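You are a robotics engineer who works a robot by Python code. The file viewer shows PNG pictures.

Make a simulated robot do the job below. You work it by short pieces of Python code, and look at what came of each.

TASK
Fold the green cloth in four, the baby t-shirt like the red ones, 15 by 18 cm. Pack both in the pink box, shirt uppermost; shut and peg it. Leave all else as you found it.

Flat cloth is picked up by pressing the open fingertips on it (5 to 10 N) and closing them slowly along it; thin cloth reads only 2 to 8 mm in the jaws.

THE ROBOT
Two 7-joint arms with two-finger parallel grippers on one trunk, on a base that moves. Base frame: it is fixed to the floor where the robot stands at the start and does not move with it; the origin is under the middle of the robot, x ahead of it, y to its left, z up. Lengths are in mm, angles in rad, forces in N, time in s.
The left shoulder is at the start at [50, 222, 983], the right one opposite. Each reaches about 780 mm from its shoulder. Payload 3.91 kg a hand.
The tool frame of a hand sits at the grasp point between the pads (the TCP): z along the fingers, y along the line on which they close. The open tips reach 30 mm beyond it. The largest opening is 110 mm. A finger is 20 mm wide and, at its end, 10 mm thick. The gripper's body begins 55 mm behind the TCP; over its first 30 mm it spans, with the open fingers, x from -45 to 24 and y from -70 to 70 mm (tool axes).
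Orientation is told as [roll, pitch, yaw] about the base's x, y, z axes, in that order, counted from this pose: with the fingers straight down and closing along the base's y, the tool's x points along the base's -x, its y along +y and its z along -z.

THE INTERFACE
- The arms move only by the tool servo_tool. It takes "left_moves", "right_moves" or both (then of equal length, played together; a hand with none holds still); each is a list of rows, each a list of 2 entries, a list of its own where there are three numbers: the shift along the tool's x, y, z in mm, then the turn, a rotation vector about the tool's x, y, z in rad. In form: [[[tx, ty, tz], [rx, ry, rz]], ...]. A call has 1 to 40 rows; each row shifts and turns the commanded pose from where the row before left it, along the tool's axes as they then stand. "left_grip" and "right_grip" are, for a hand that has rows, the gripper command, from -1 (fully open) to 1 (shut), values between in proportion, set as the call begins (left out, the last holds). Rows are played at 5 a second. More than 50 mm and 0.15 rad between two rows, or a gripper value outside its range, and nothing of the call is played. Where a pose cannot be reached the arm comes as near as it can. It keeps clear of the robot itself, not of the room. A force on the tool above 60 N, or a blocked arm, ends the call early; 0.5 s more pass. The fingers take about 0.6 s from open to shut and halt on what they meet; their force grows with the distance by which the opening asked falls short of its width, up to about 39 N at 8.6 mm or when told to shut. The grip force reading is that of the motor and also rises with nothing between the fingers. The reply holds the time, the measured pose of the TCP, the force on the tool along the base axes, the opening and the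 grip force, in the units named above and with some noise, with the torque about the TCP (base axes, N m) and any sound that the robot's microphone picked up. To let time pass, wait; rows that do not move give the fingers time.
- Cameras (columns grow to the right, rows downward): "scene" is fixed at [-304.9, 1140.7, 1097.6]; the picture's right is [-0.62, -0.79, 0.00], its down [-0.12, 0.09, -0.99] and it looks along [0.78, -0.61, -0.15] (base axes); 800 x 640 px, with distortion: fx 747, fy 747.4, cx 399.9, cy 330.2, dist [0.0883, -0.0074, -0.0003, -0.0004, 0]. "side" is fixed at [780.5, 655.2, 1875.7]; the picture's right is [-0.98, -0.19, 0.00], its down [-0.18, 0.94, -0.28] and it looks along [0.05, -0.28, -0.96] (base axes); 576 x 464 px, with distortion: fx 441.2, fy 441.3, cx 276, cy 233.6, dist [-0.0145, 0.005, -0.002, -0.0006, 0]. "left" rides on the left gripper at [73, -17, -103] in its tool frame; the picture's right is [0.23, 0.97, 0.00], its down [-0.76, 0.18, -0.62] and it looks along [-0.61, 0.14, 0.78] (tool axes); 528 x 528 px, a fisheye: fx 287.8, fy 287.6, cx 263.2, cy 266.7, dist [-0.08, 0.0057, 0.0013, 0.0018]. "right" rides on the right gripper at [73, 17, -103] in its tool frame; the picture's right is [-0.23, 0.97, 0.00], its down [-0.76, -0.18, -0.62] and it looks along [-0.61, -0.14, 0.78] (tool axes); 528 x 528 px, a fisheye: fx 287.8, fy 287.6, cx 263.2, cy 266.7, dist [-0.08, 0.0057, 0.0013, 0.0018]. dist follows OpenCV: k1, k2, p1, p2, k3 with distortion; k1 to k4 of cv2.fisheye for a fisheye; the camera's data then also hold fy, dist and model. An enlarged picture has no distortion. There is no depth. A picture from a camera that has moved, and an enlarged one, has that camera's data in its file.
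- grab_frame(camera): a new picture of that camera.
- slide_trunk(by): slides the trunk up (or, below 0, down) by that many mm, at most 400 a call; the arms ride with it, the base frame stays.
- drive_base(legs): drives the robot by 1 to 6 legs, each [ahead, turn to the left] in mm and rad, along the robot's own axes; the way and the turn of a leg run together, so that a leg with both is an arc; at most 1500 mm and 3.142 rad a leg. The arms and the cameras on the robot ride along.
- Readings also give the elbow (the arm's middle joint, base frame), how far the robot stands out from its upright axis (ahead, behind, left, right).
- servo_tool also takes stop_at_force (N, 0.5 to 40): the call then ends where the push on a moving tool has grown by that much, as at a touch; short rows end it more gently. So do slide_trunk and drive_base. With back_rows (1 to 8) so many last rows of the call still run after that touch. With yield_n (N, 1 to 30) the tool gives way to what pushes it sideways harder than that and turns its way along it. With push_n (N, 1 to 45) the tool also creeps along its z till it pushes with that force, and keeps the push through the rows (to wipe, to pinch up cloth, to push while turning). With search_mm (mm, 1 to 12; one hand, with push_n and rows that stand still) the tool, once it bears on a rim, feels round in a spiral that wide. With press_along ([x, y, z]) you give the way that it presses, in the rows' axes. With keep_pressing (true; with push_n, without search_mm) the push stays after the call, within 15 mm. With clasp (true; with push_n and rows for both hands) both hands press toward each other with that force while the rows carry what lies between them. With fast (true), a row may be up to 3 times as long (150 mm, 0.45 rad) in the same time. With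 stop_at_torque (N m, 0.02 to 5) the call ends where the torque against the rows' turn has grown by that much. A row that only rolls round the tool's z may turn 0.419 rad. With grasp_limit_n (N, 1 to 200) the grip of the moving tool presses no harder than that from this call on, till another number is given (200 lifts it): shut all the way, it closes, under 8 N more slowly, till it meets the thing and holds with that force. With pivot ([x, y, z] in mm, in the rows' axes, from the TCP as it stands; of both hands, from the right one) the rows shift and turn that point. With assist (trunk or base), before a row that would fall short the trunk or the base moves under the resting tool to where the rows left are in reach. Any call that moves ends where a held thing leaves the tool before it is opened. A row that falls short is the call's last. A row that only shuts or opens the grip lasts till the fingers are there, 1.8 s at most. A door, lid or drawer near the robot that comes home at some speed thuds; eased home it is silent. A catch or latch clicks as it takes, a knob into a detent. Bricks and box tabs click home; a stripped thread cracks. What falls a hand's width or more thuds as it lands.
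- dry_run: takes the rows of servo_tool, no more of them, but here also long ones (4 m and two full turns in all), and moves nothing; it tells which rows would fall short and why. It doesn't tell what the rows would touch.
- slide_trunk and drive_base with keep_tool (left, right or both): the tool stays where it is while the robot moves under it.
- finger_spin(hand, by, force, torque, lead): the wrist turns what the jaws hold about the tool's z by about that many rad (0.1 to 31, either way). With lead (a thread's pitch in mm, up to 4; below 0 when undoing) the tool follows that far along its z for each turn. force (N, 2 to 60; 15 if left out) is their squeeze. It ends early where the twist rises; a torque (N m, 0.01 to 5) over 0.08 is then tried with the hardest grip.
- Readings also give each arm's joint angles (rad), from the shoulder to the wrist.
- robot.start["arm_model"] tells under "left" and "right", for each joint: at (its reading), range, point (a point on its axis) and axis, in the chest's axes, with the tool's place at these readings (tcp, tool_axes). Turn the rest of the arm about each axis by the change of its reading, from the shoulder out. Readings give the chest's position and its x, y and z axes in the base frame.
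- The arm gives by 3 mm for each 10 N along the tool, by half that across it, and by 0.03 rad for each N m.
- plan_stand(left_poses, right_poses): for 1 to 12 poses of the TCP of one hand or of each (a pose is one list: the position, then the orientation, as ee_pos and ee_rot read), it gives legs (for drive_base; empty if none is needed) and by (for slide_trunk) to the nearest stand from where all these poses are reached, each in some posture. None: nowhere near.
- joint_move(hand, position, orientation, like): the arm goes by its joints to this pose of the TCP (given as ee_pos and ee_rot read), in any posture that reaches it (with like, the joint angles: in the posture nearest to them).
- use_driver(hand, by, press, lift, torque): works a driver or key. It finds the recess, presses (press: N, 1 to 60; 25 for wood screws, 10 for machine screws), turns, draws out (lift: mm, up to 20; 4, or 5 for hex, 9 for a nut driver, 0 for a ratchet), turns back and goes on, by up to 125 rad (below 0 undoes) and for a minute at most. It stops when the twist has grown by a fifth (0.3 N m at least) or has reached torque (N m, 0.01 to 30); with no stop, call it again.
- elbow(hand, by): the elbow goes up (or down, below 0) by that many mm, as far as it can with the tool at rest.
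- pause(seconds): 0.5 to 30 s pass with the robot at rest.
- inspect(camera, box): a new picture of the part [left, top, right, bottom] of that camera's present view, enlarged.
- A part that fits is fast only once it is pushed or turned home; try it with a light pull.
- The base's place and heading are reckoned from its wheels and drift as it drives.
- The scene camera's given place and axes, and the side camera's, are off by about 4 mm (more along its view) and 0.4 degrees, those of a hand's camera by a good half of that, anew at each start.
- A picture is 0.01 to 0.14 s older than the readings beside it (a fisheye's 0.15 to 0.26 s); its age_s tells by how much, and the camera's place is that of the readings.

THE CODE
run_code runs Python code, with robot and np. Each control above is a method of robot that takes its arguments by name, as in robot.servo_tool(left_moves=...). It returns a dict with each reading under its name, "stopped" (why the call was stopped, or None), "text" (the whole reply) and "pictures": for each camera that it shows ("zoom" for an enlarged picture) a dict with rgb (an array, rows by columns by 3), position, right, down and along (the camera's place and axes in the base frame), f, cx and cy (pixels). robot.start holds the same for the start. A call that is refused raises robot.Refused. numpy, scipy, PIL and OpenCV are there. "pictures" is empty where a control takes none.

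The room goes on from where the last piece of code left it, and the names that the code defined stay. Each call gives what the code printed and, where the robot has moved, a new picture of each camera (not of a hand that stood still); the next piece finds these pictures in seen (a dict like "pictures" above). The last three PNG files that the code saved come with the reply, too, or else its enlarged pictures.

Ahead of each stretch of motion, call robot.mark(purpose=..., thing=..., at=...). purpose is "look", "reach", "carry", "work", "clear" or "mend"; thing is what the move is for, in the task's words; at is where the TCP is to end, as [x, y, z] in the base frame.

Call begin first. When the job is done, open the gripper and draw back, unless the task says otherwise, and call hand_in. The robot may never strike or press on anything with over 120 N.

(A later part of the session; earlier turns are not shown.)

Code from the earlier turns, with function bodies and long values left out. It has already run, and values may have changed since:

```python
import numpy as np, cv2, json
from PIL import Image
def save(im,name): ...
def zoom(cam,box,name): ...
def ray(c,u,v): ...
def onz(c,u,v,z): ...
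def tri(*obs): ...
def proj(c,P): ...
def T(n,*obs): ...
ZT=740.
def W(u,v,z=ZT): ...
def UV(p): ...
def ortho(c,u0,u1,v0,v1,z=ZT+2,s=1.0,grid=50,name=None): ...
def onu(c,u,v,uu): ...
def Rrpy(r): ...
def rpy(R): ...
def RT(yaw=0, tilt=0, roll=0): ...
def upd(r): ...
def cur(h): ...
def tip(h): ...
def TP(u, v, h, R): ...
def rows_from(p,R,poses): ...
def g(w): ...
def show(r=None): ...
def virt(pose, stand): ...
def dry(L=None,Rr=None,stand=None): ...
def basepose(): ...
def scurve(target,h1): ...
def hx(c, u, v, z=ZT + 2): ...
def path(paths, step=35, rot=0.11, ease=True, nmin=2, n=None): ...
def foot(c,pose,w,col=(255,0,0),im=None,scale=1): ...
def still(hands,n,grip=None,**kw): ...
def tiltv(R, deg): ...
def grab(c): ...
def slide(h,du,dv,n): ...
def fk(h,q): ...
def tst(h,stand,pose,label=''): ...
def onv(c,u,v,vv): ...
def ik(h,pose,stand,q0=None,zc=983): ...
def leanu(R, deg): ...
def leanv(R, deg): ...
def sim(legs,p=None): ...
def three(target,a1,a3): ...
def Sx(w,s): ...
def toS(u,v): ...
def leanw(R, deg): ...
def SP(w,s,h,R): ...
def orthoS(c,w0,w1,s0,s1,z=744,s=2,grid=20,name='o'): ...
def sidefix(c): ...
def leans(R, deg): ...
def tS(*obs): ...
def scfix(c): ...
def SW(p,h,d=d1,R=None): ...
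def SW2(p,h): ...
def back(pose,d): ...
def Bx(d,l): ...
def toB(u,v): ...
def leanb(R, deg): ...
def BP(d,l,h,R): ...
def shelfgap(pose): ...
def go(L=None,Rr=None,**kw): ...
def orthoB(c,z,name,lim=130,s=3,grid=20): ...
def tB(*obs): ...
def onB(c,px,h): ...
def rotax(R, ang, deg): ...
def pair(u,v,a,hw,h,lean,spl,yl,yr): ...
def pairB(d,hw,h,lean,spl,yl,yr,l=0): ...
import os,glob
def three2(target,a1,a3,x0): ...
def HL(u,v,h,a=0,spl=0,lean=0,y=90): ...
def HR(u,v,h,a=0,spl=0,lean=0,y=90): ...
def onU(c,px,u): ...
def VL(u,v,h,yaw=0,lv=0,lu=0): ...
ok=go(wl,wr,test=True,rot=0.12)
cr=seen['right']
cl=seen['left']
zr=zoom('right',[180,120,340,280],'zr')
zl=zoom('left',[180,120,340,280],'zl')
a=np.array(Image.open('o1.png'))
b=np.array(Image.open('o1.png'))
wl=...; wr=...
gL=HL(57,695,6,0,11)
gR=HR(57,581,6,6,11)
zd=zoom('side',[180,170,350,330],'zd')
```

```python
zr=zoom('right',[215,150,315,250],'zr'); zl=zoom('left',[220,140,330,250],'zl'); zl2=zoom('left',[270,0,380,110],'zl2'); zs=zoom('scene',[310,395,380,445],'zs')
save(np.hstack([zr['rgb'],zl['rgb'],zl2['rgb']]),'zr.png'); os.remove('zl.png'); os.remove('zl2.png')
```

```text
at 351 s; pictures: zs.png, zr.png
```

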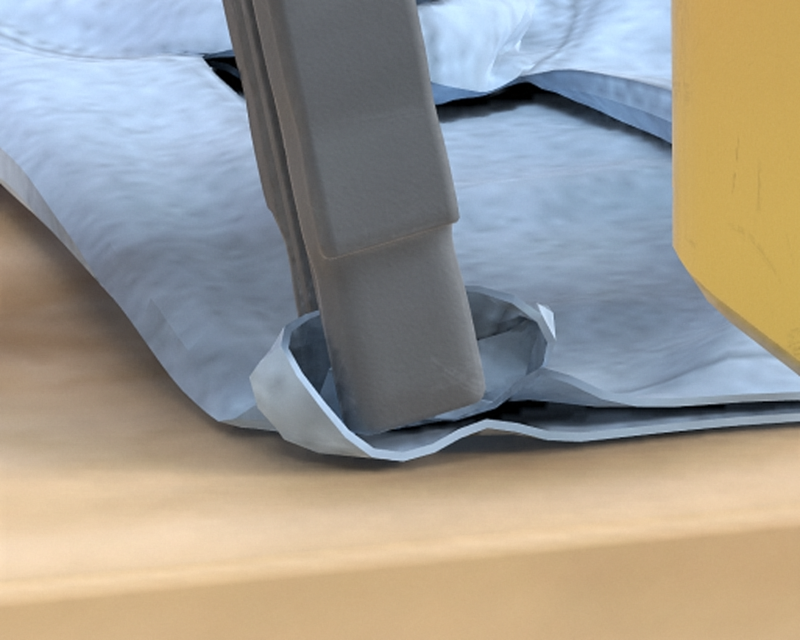

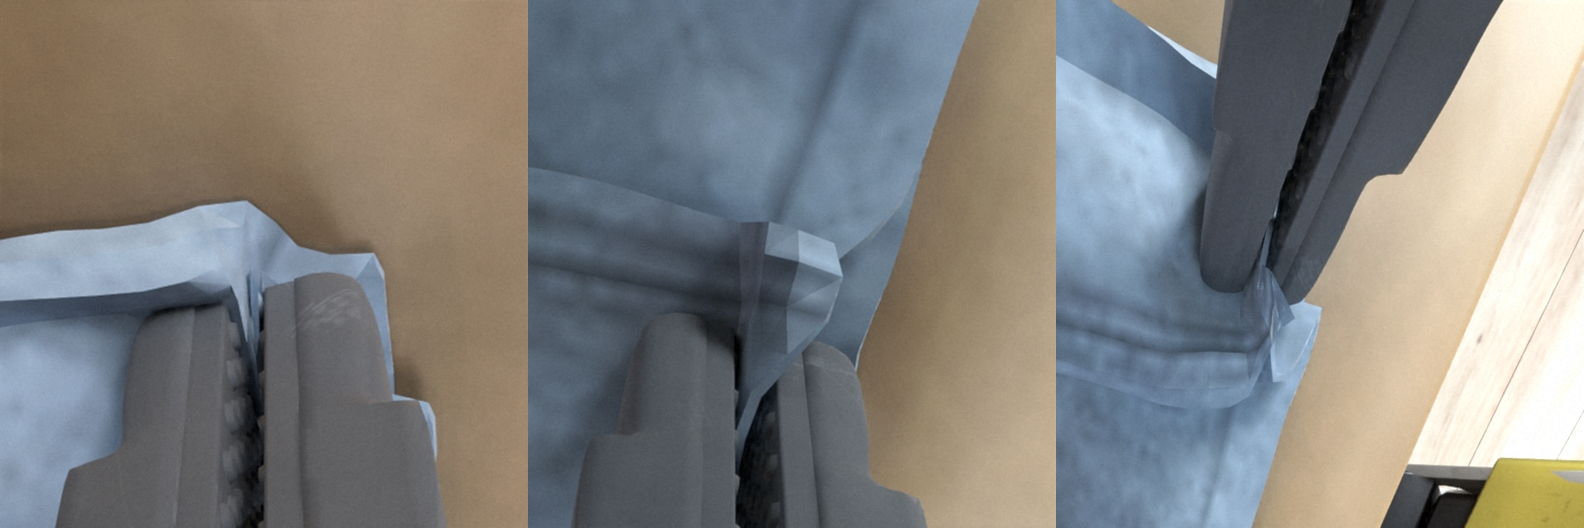

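```python
wl=[HL(72,695,46,0,11),HL(128,696,106,0,12,2),HL(200,697,128,0,13,5),HL(268,698,102,0,14,9),HL(314,699,58,0,15,11),HL(331,699,32,0,15,12)]
wr=[HR(72,581,46,6,11),HR(128,582,106,4,11,2),HR(200,584,128,3,11,5),HR(268,585,102,2,11,9),HR(314,586,58,0,11,11),HR(331,586,32,0,11,12)]
ok=go(wl,wr,test=True,step=26)
if ok:
    robot.mark(purpose='work',thing='baby t-shirt: fold the hem half up',at=[float(x) for x in wl[-1][0]])
    r=go(wl,wr,step=26)
    zd=zoom('side',[180,170,350,330],'zd')
    ortho(sidefix(zd),100,440,500,800,z=ZT+12,s=2.5,grid=20,name='o1'); os.remove('zd.png')
    zoom('scene',[260,335,380,430],'zs')
```

```text
18 rows: left hand would fall short: row 18 (row 18: the arm is stretched; short by 5.0 mm and 0.0 rad; no clear posture reaches the last pose from here; it does with the base 100.0 mm ahead and 0.0 to the left; it does with the tool turned by [-0.07, -0.244, 0.07] rad about the base axes; with assist the robot looks for a place from which the rows are in reach)
at 351 s; pictures: scene, side
```

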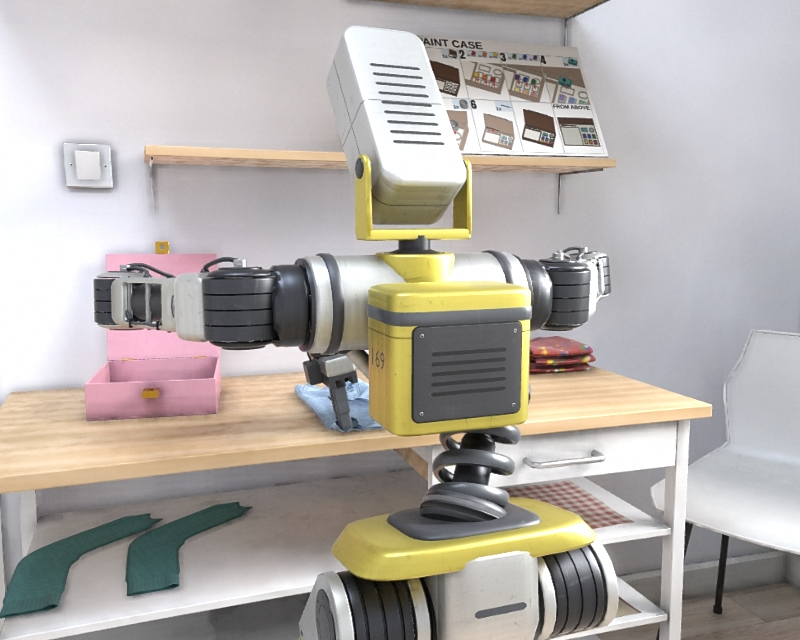

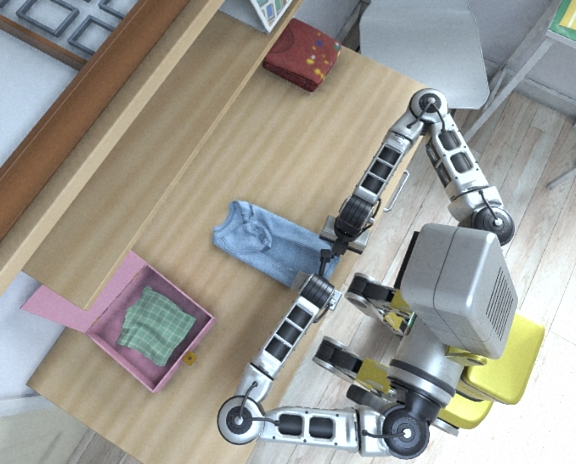

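```python
wl=[HL(72,695,46,0,11),HL(128,696,106,0,12,2),HL(200,697,128,0,13,4),HL(268,698,102,0,14,7),HL(314,699,58,0,15,8),HL(331,699,32,0,15,8)]
wr=[HR(72,581,46,6,11),HR(128,582,106,4,11,2),HR(200,584,128,3,11,4),HR(268,585,102,2,11,7),HR(314,586,58,0,11,9),HR(331,586,32,0,11,9)]
robot.mark(purpose='work',thing='baby t-shirt: fold the hem half up',at=[float(x) for x in wl[-1][0]])
r=go(wl,wr,step=26)
zd=zoom('side',[180,170,350,330],'zd')
ortho(sidefix(zd),100,440,500,800,z=ZT+12,s=2.5,grid=20,name='o1'); os.remove('zd.png')
zoom('scene',[260,335,380,430],'zs')
```

```text
t 354.6 stopped: None
left tip [330.9 697.6  28. ] rpy [ 8.1 14.8 91.8] F [-1.1, 0.6, 0.6] w 2.9 gf 37.9 elb [100.4 881.2 975. ]
right tip [330.3 584.9  28.9] rpy [  9.1 -11.   88.3] F [-0.7, -1.3, 1.0] w 2.6 gf 38.7 elb [100.  425.5 985. ]
base [-242.7  675.3] 0.1 chest z 984.9
['stops so far: 2']
at 355 s; pictures: scene, right, left, side, o1.png, zs.png
```

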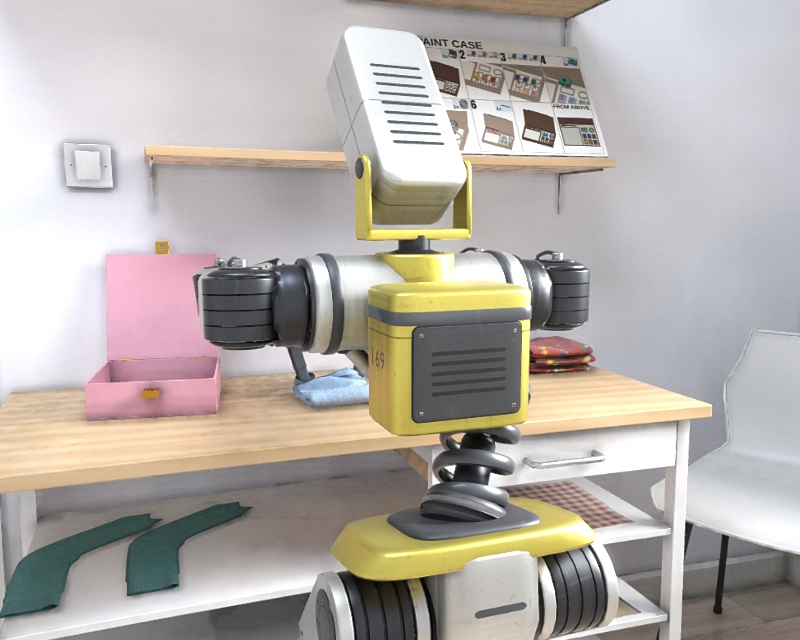

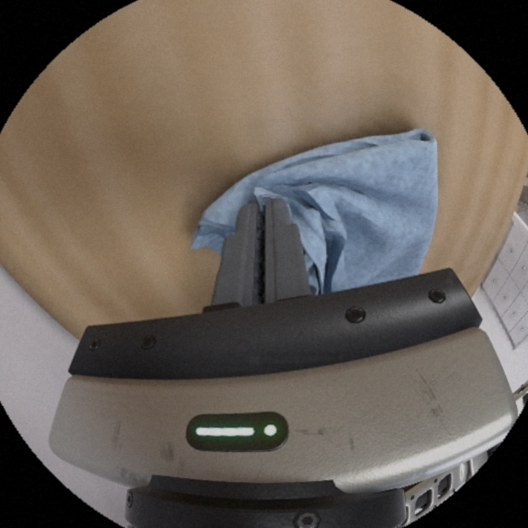

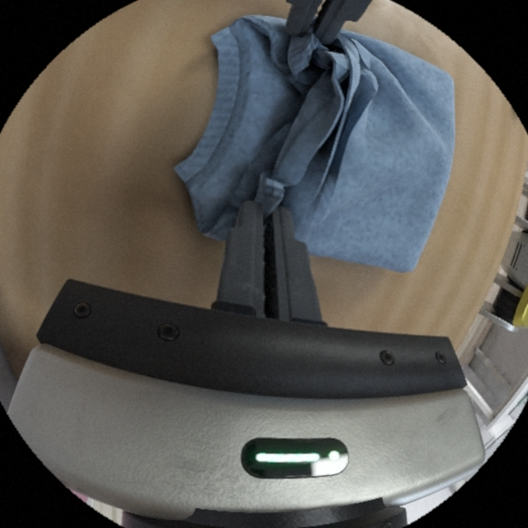

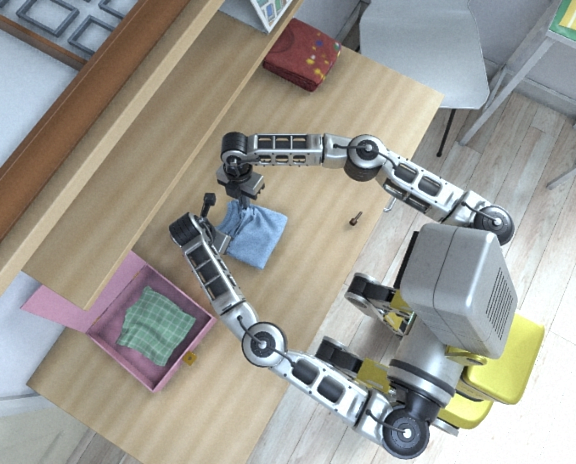

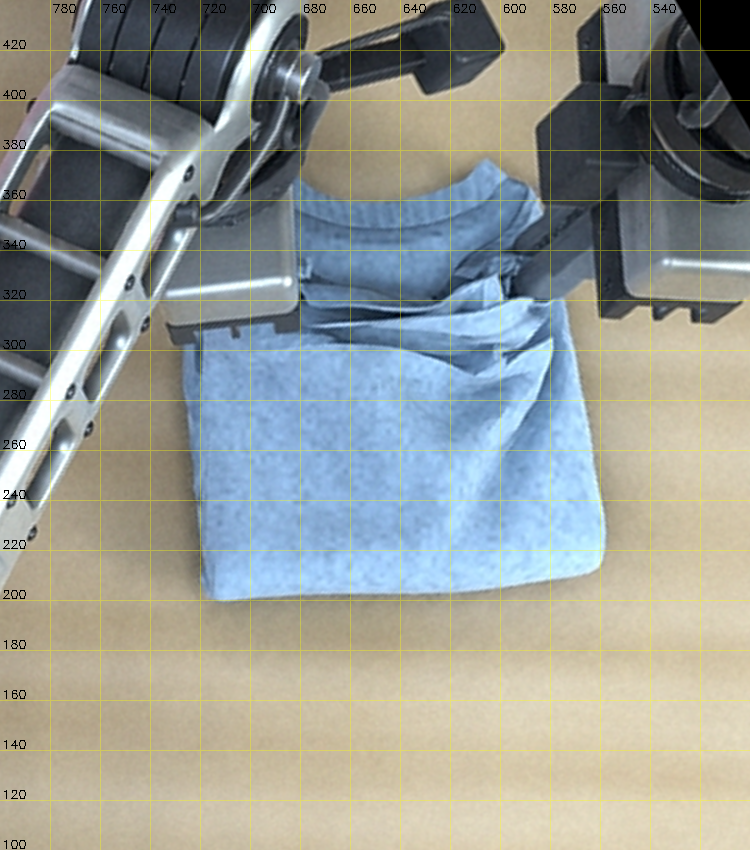

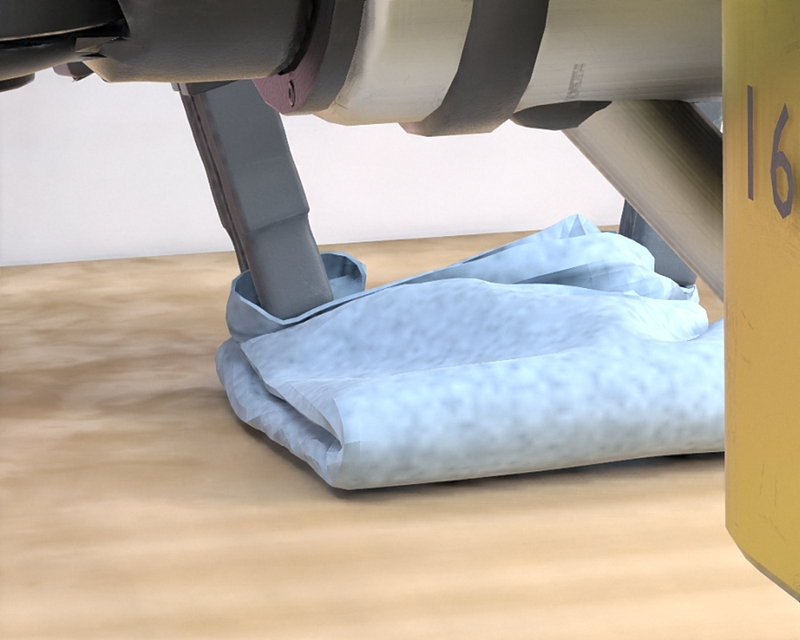

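```python
zoom('left',[220,10,420,230],'zl'); zoom('right',[230,140,390,300],'zr'); zoom('side',[210,190,290,270],'zd')
```

```text
at 355 s; pictures: zl.png, zr.png, zd.png
```

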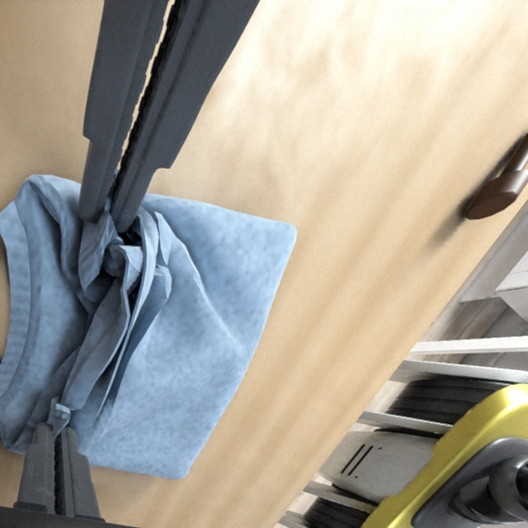

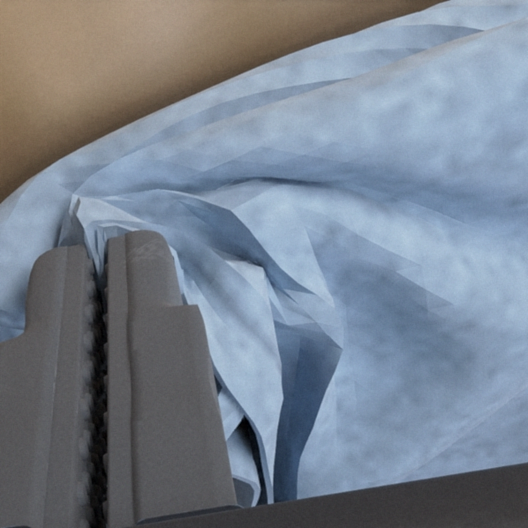

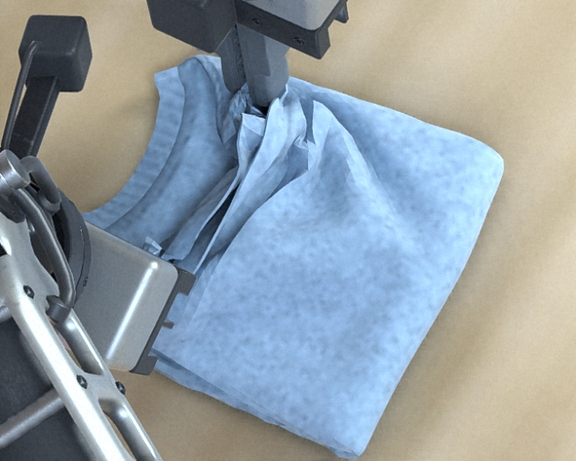

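```python
wl=[HL(345,699,31,0,15,5),HL(358,700,44,0,15,1),HL(356,702,75,0,15,-2)]
wr=[HR(345,585,31,0,11,5),HR(358,584,44,0,11,1),HR(356,582,75,0,11,-2)]
robot.mark(purpose='clear',thing='baby t-shirt',at=[float(x) for x in wl[-1][0]])
r=still(['left','right'],2,grip=g(14))
r=go(wl,wr,step=16)
zd=zoom('side',[200,180,300,280],'zd')
ortho(sidefix(zd),160,420,520,780,z=ZT+15,s=3,grid=20,name='o1'); os.remove('zd.png')
zoom('scene',[270,345,380,425],'zs'); zoom('left',[150,20,450,260],'zl')
```

```text
t 355.3 stopped: None
left tip [330.9 697.5  28. ] rpy [ 8.5 14.6 91.9] F [0.9, 1.3, 0.7] w 13.9 gf 0.1 elb [100.7 877.1 976. ]
right tip [330.3 584.9  28.9] rpy [  9.1 -11.   88.3] F [-0.5, -2.0, 0.6] w 13.6 gf 0.0 elb [100.  425.5 985. ]
base [-242.7  675.3] 0.1 chest z 984.9
['stops so far: 2']
t 356.9 stopped: None
left tip [355.9 703.   75.8] rpy [-1.9 15.4 89.7] F [0.5, 0.7, -1.9] w 13.9 gf 0.0 elb [101.1 906.8 999. ]
right tip [356.2 582.8  74.7] rpy [ -2.  -10.7  90.4] F [-1.7, -2.3, 0.0] w 13.6 gf 0.1 elb [  95.7  404.  1011. ]
base [-242.7  675.3] 0.1 chest z 984.9
['stops so far: 2']
at 357 s; pictures: scene, right, left, side, o1.png, zs.png, zl.png
```

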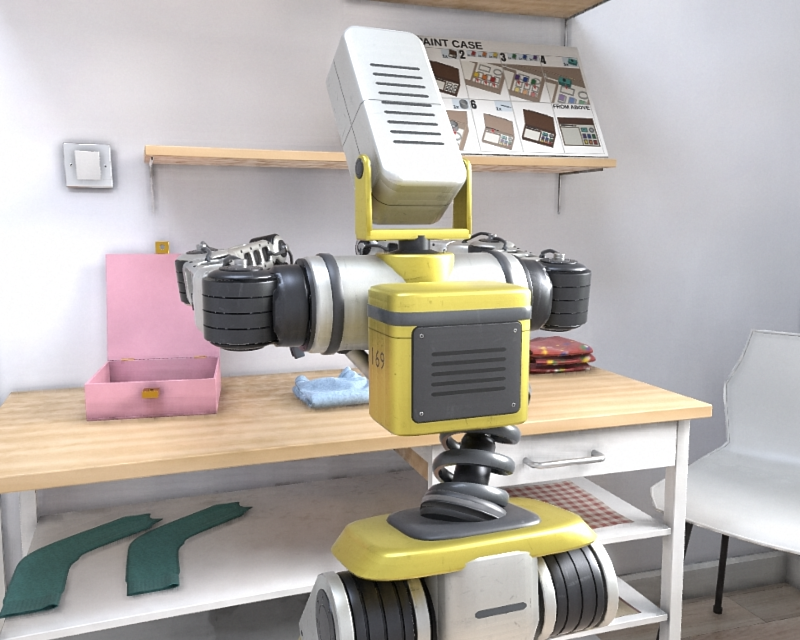

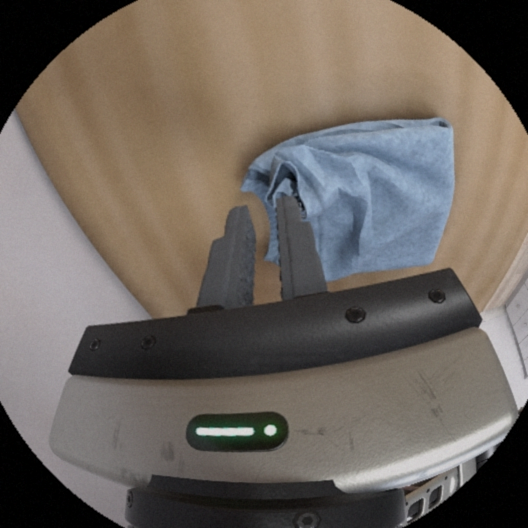

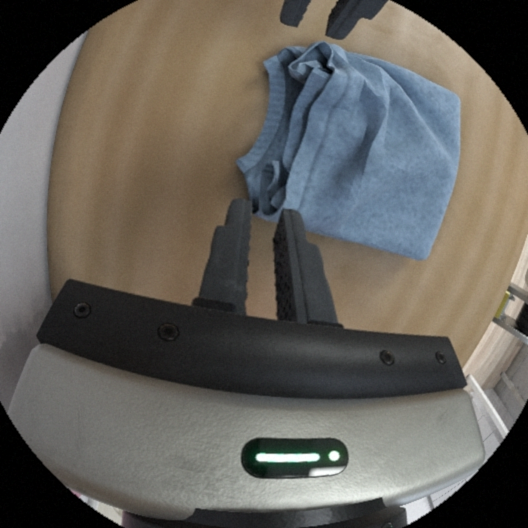

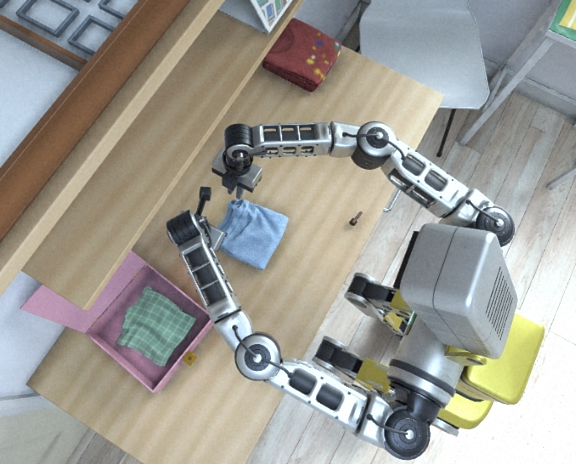

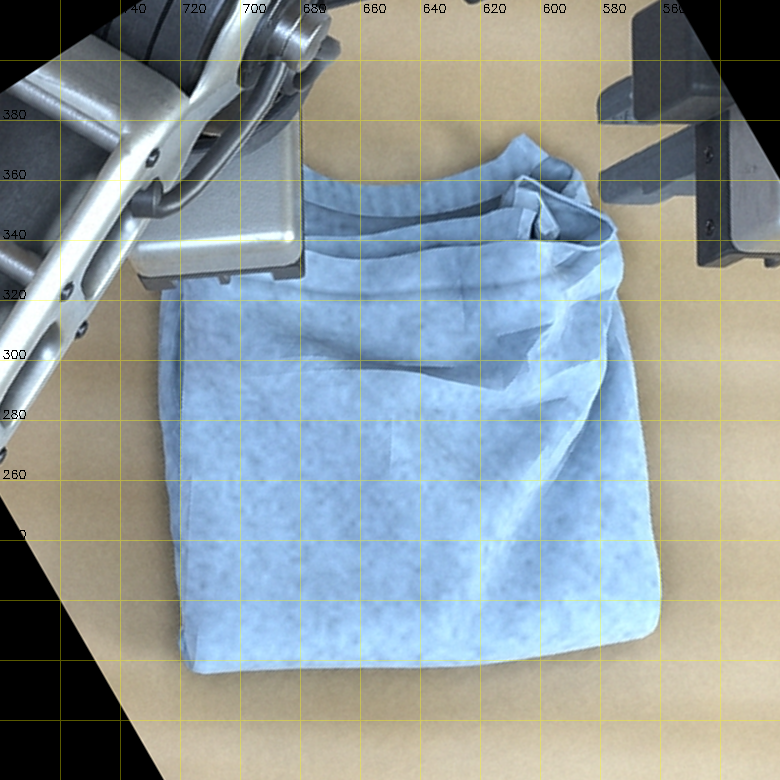

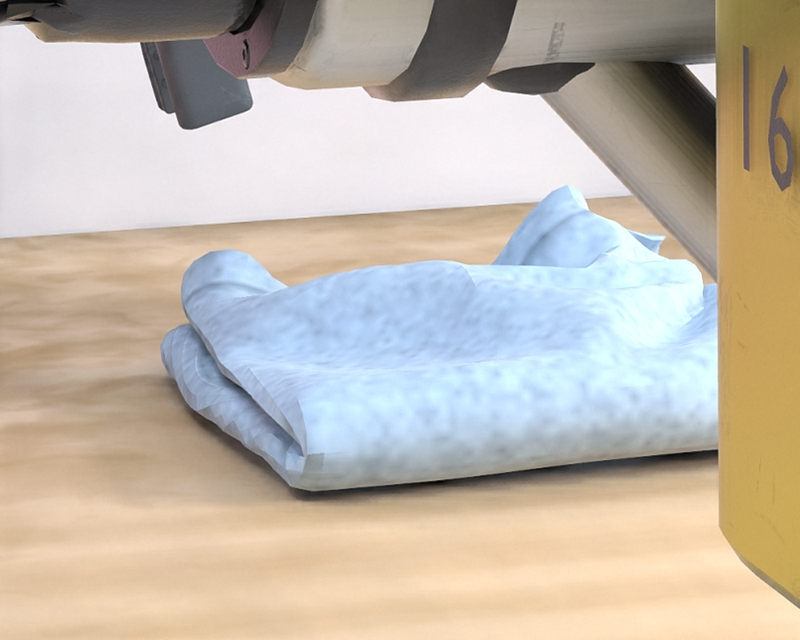

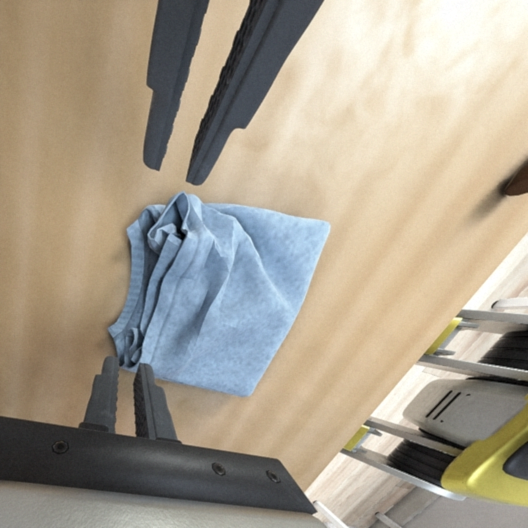

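```python
zl=zoom('left',[215,25,375,235],'zl'); zr=zoom('right',[220,110,380,290],'zr')
ortho(seen['left'],270,400,550,740,z=ZT+10,s=3.5,grid=20,name='o1'); a=np.array(Image.open('o1.png'))
ortho(seen['right'],270,400,550,740,z=ZT+10,s=3.5,grid=20,name='o1'); b=np.array(Image.open('o1.png')); save(np.hstack([a,b]),'o1.png')
```

```text
at 357 s; pictures: zl.png, zr.png, o1.png
```

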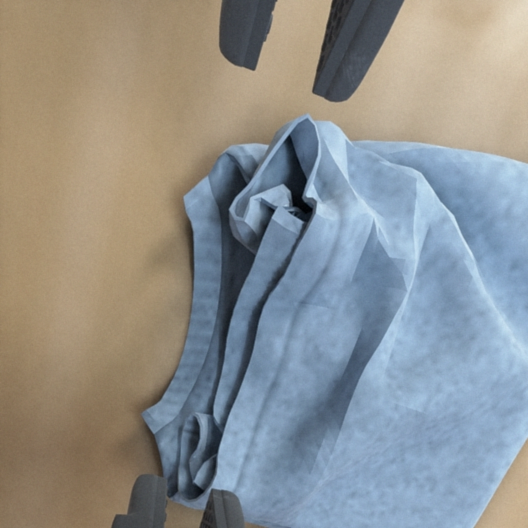

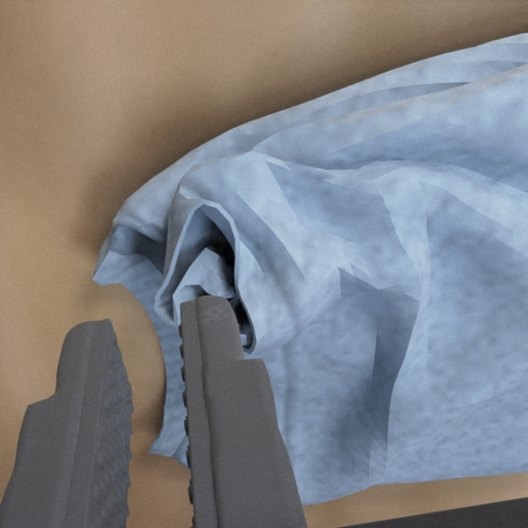

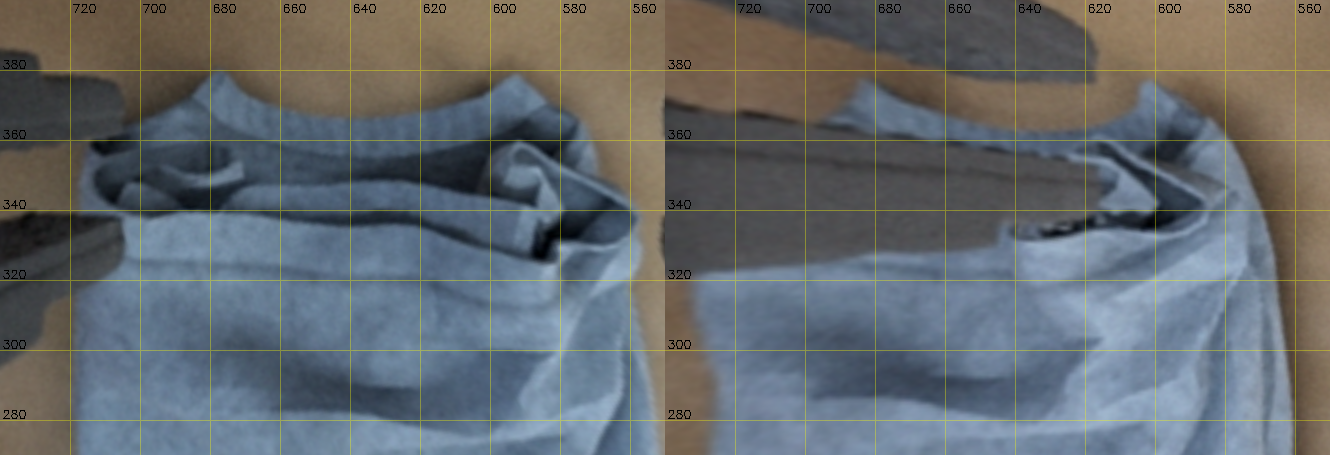

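```python
wl=[VL(345,775,88,135,8),VL(338,790,90,190,4),VL(338,760,78,245,4),HL(342.5,702,52,0,5,0,y=-90)]
wr=[HR(353,578,74,0,10),HR(351,578,72,0,9),HR(349,586,66,0,7),HR(347,595,58,0,5)]
ok=go(wl,wr,test=True,rot=0.14)
if ok:
    robot.mark(purpose='reach',thing='baby t-shirt: both corners of its open end',at=[float(x) for x in wl[-1][0]])
    r=go(wl,wr,lg=g(57),rg=g(66),rot=0.14)
    zr=zoom('right',[170,110,390,330],'zr'); zl=zoom('left',[160,110,380,330],'zl')
    gL=HL(342.5,702,5,0,5,0,y=-90); gR=HR(347,595,5,0,5)
    save(np.hstack([foot(zr,gR,66),foot(zl,gL,57)]),'zr.png'); os.remove('zl.png')
```

```text
29 rows: every row is in reach
t 363.1 stopped: None
left tip [342.6 701.5  52. ] rpy [  0.2  -4.7 -90. ] F [2.0, 2.9, 0.7] w 57.1 gf 0.1 elb [  99.8  876.8 1006. ]
right tip [346.7 594.2  58.3] rpy [ 0.2 -5.2 89.8] F [-0.6, -0.7, 0.0] w 66.4 gf 0.1 elb [  99.3  427.4 1008. ]
base [-242.7  675.3] 0.1 chest z 984.5
['stops so far: 2']
at 363 s; pictures: scene, right, left, side, zr.png
```

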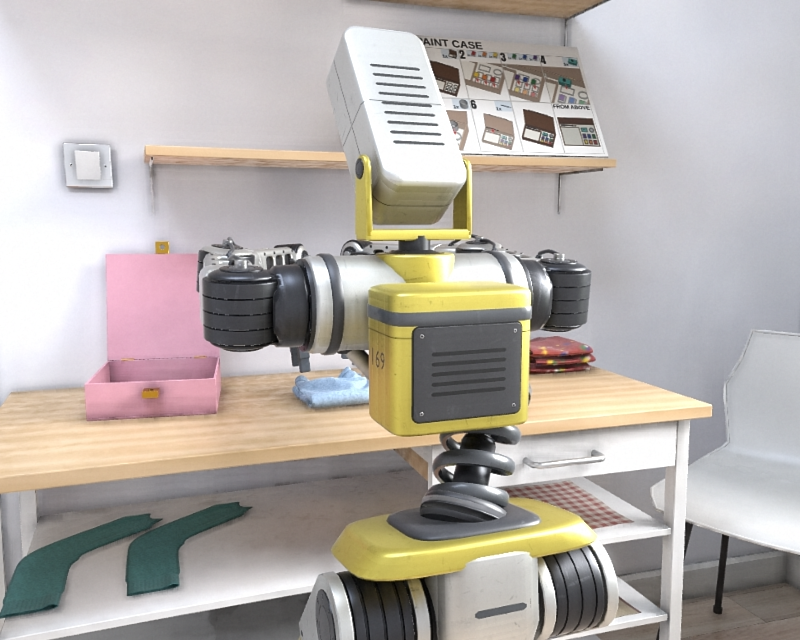

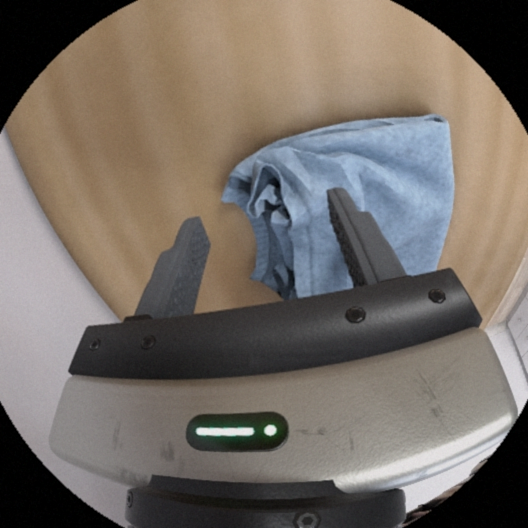

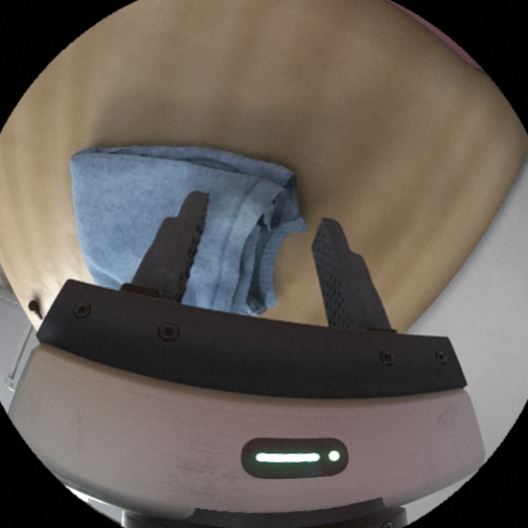

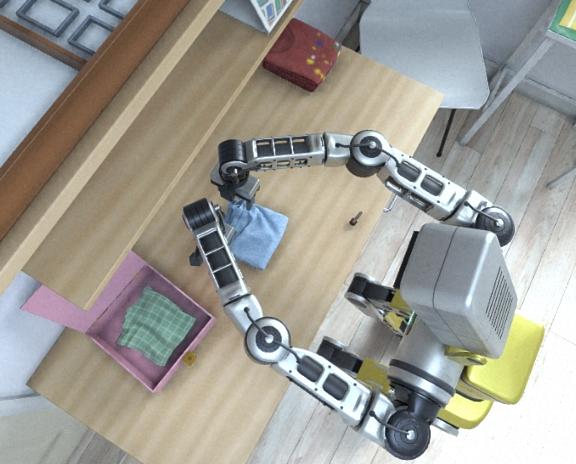

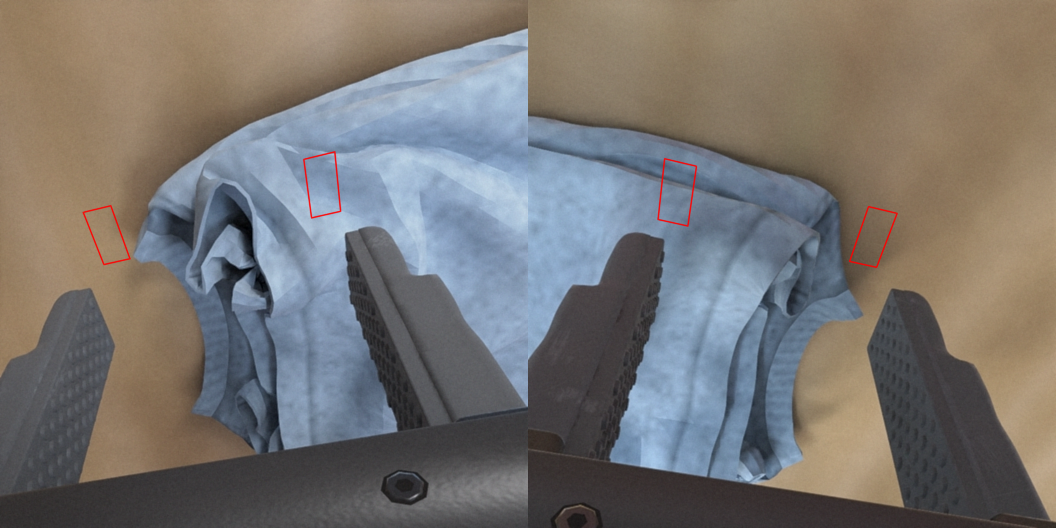

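```python
def KL(u,v,h,lean=0,spl=5,a=0): return HL(u,v,h,a,spl,lean,y=-90)
def KR(u,v,h,lean=0,spl=5,a=0): return HR(u,v,h,a,spl,lean)
robot.mark(purpose='work',thing='baby t-shirt: draw it nearer',at=[float(x) for x in KL(298,700,7)[0]])
r=go([KL(342.5,700,9)],[KR(347,595,9)],step=16)
r=go([KL(297.5,700,8)],[KR(302,595,8)],step=12,push_n=5)
```

```text
t 364.2 stopped: None
left tip [341.8 700.8   9.5] rpy [  0.   -5.2 -90.1] F [0.8, 0.6, 1.9] w 57.1 gf 0.0 elb [100.4 878.1 984. ]
right tip [347.3 595.4  10.7] rpy [ 0.1 -5.3 89.8] F [0.1, -1.5, 3.0] w 66.4 gf 0.0 elb [100.3 427.7 984. ]
base [-242.7  675.3] 0.1 chest z 984.6
['stops so far: 2']
t 365.8 stopped: None
left tip [298.2 699.3   7.6] rpy [ -0.2  -4.9 -90.1] F [3.9, 0.4, 4.8] w 56.8 gf 0.0 elb [100.  925.5 990. ]
right tip [301.9 594.9   9.6] rpy [-0.2 -4.8 90.4] F [2.7, -1.2, 5.5] w 66.4 gf 0.1 elb [ 91.5 379.3 989. ]
base [-242.7  675.3] 0.1 chest z 984.5
['stops so far: 2']
at 366 s; pictures: scene, right, left, side
```

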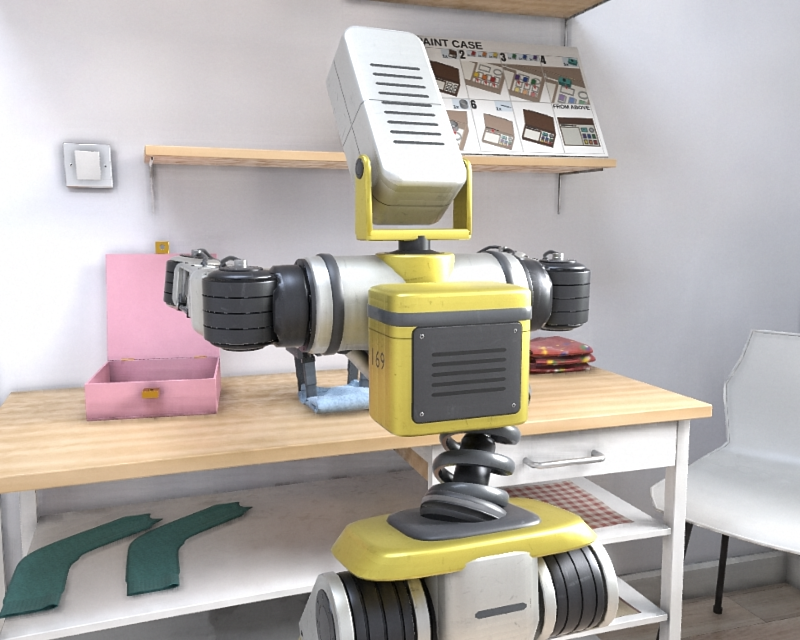

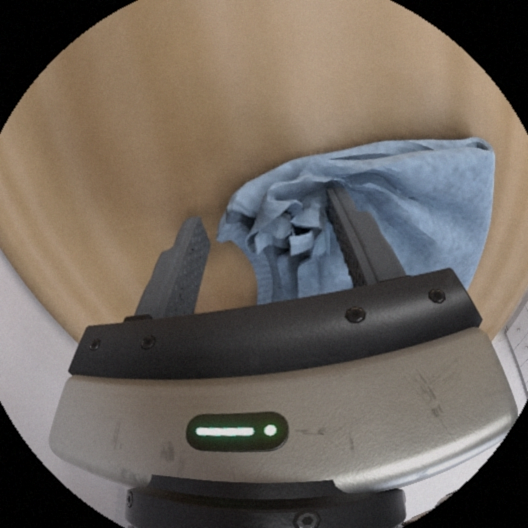

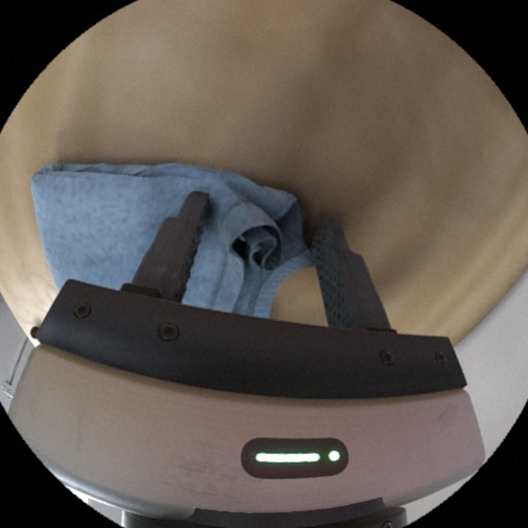

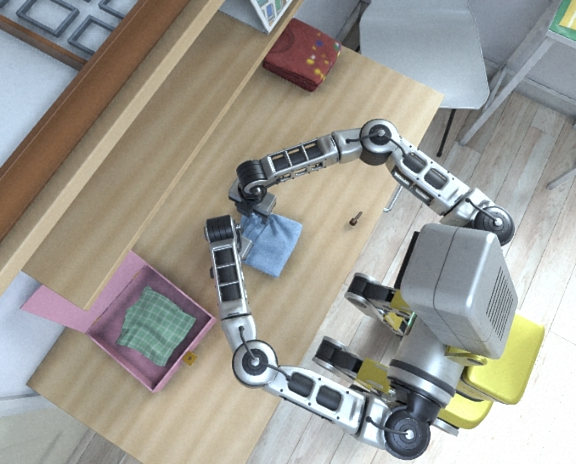

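```python
uL=UV(tip('left'))[0]; uR=UV(tip('right'))[0]
robot.mark(purpose='work',thing='baby t-shirt: grip all layers at both corners',at=[float(x) for x in KL(uL-23,700,6,15)[0]])
r=go([KL(uL,700,6.2,7)],[KR(uR,595,7.3,8)],n=3,push_n=6)
r=go([KL(uL-10.5,700,6.0,10)],[KR(uR-12,595,7.3,12)],lg=g(36),rg=g(42),n=2,push_n=6,check=False)
zr=zoom('right',[180,130,360,310],'zr'); zl=zoom('left',[170,130,350,310],'zl')
save(np.hstack([zr['rgb'],zl['rgb']]),'zr.png'); os.remove('zl.png'); zoom('scene',[280,360,370,425],'zs')
```

```text
t 366.8 stopped: None
left tip [298.2 700.    5.6] rpy [ -7.   -5.  -89.3] F [-0.7, 1.8, 3.5] w 56.8 gf 0.1 elb [101.2 900.5 983. ]
right tip [302.1 594.8   6.9] rpy [ 7.9 -5.  89. ] F [0.9, -2.2, 5.9] w 66.4 gf 0.5 elb [ 97.6 407.8 982. ]
base [-242.7  675.3] 0.1 chest z 984.6
['stops so far: 2']
t 367.9 stopped: None
left tip [288.4 700.    5.4] rpy [ -9.5  -5.2 -89. ] F [4.7, 1.5, 4.0] w 33.9 gf 1.5 elb [101.8 901.8 981. ]
right tip [289.7 595.    7.2] rpy [11.8 -4.7 89.1] F [2.3, -2.9, 4.7] w 41.5 gf 0.6 elb [ 98.2 412.2 980. ]
base [-242.7  675.3] 0.1 chest z 984.5
['stops so far: 2']
at 368 s; pictures: scene, right, left, side, zr.png, zs.png
```

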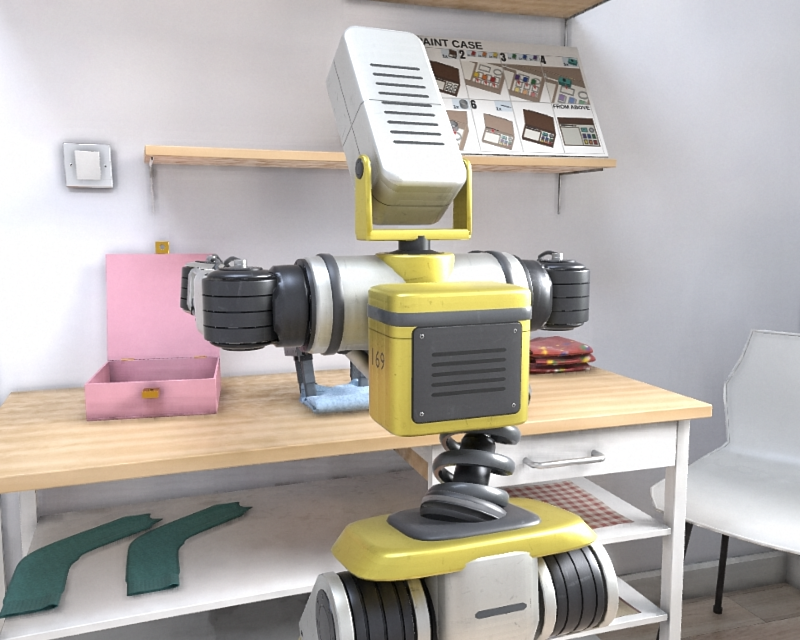

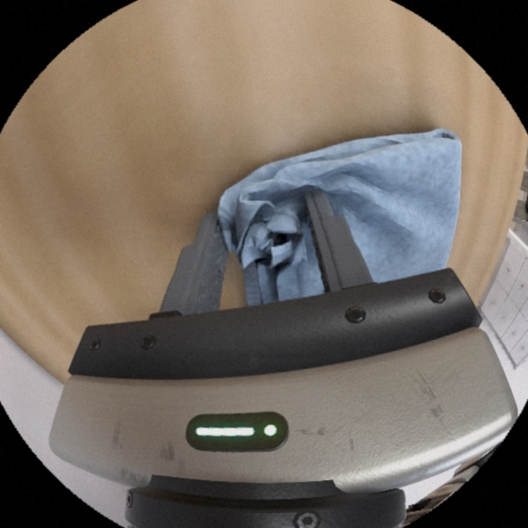

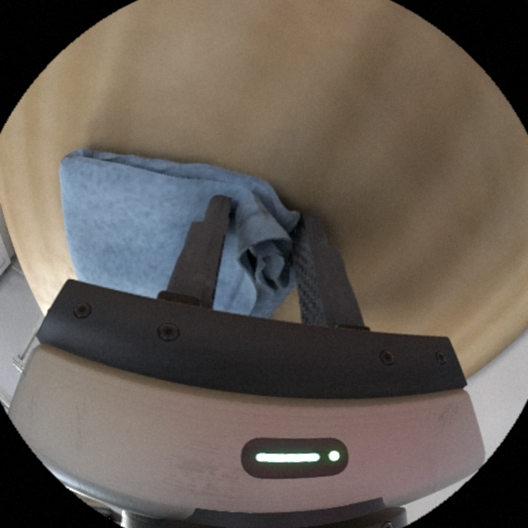

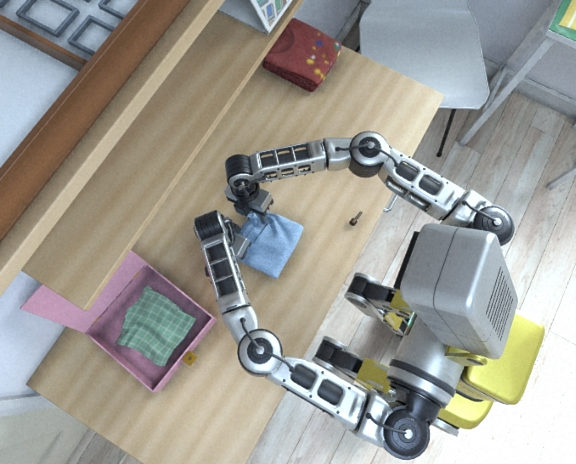

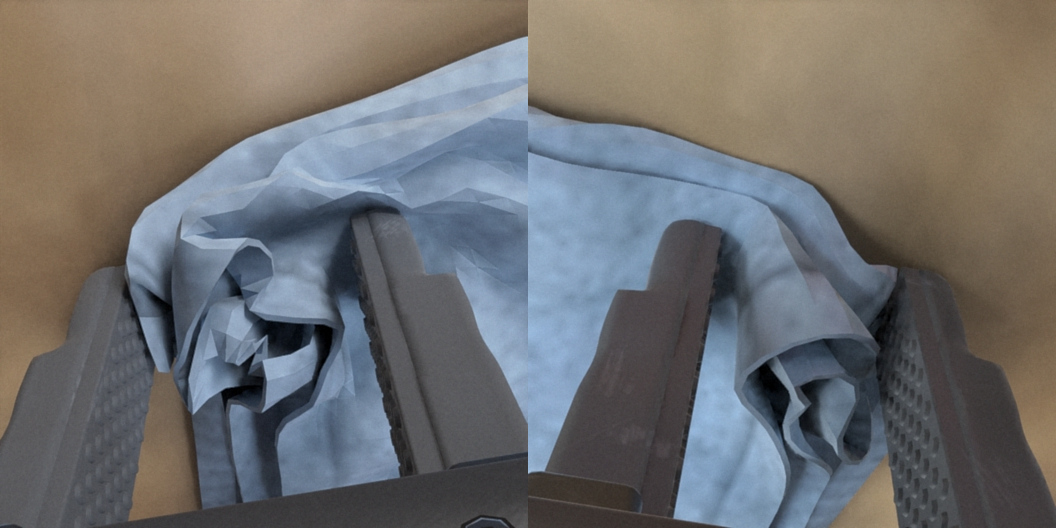

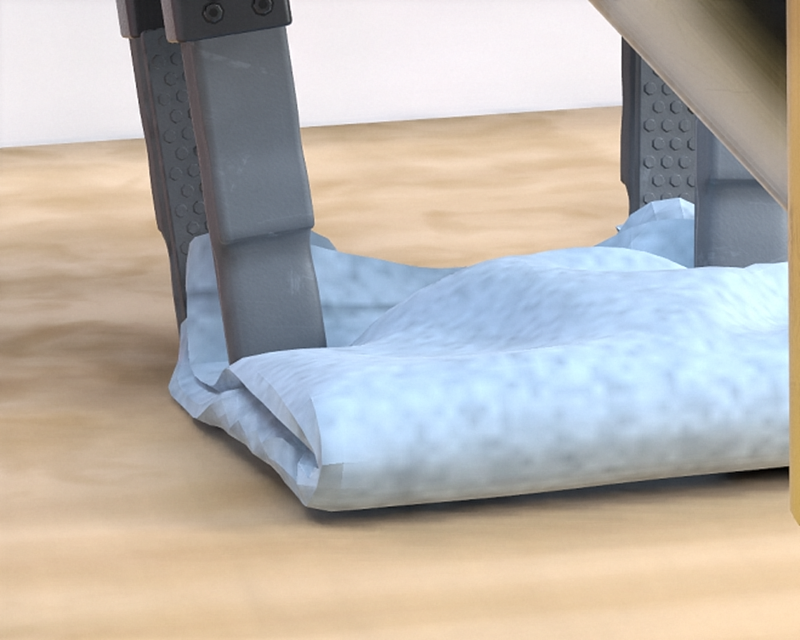

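```python
r=go([KL(uL-18.5,700,5.4,14)],[KR(uR-21,595,7.0,17)],lg=g(20),rg=g(24),n=2,push_n=6,check=False)
r=go([KL(uL-23.5,700,5.0,16)],[KR(uR-27,595,6.2,19)],lg=1,rg=1,n=2,push_n=6,check=False)
zr=zoom('right',[180,130,360,310],'zr'); zl=zoom('left',[170,130,350,310],'zl')
save(np.hstack([zr['rgb'],zl['rgb']]),'zr.png'); os.remove('zl.png'); zoom('scene',[280,360,370,425],'zs')
```

```text
t 368.9 stopped: None
left tip [280.1 700.1   5.9] rpy [-14.1  -4.5 -88.8] F [5.9, 2.1, 5.5] w 20.6 gf 1.9 elb [101.3 887.9 978. ]
right tip [281.7 595.2   7.5] rpy [16.9 -4.7 88.6] F [2.9, -1.5, 5.6] w 24.4 gf 0.7 elb [ 99.6 426.5 976. ]
base [-242.7  675.3] 0.1 chest z 984.5
['stops so far: 2']
t 370.1 stopped: None
left tip [273.7 699.1   7.1] rpy [-16.5  -5.  -88.7] F [1.2, 1.2, 6.3] w 8.4 gf 27.8 elb [101.3 884.7 976. ]
right tip [273.5 595.8   8.3] rpy [19.5 -5.2 88.4] F [0.4, -1.6, 7.7] w 7.0 gf 32.1 elb [100.3 427.7 974. ]
base [-242.7  675.3] 0.1 chest z 984.5
['stops so far: 2']
at 370 s; pictures: scene, right, left, side, zr.png, zs.png
```

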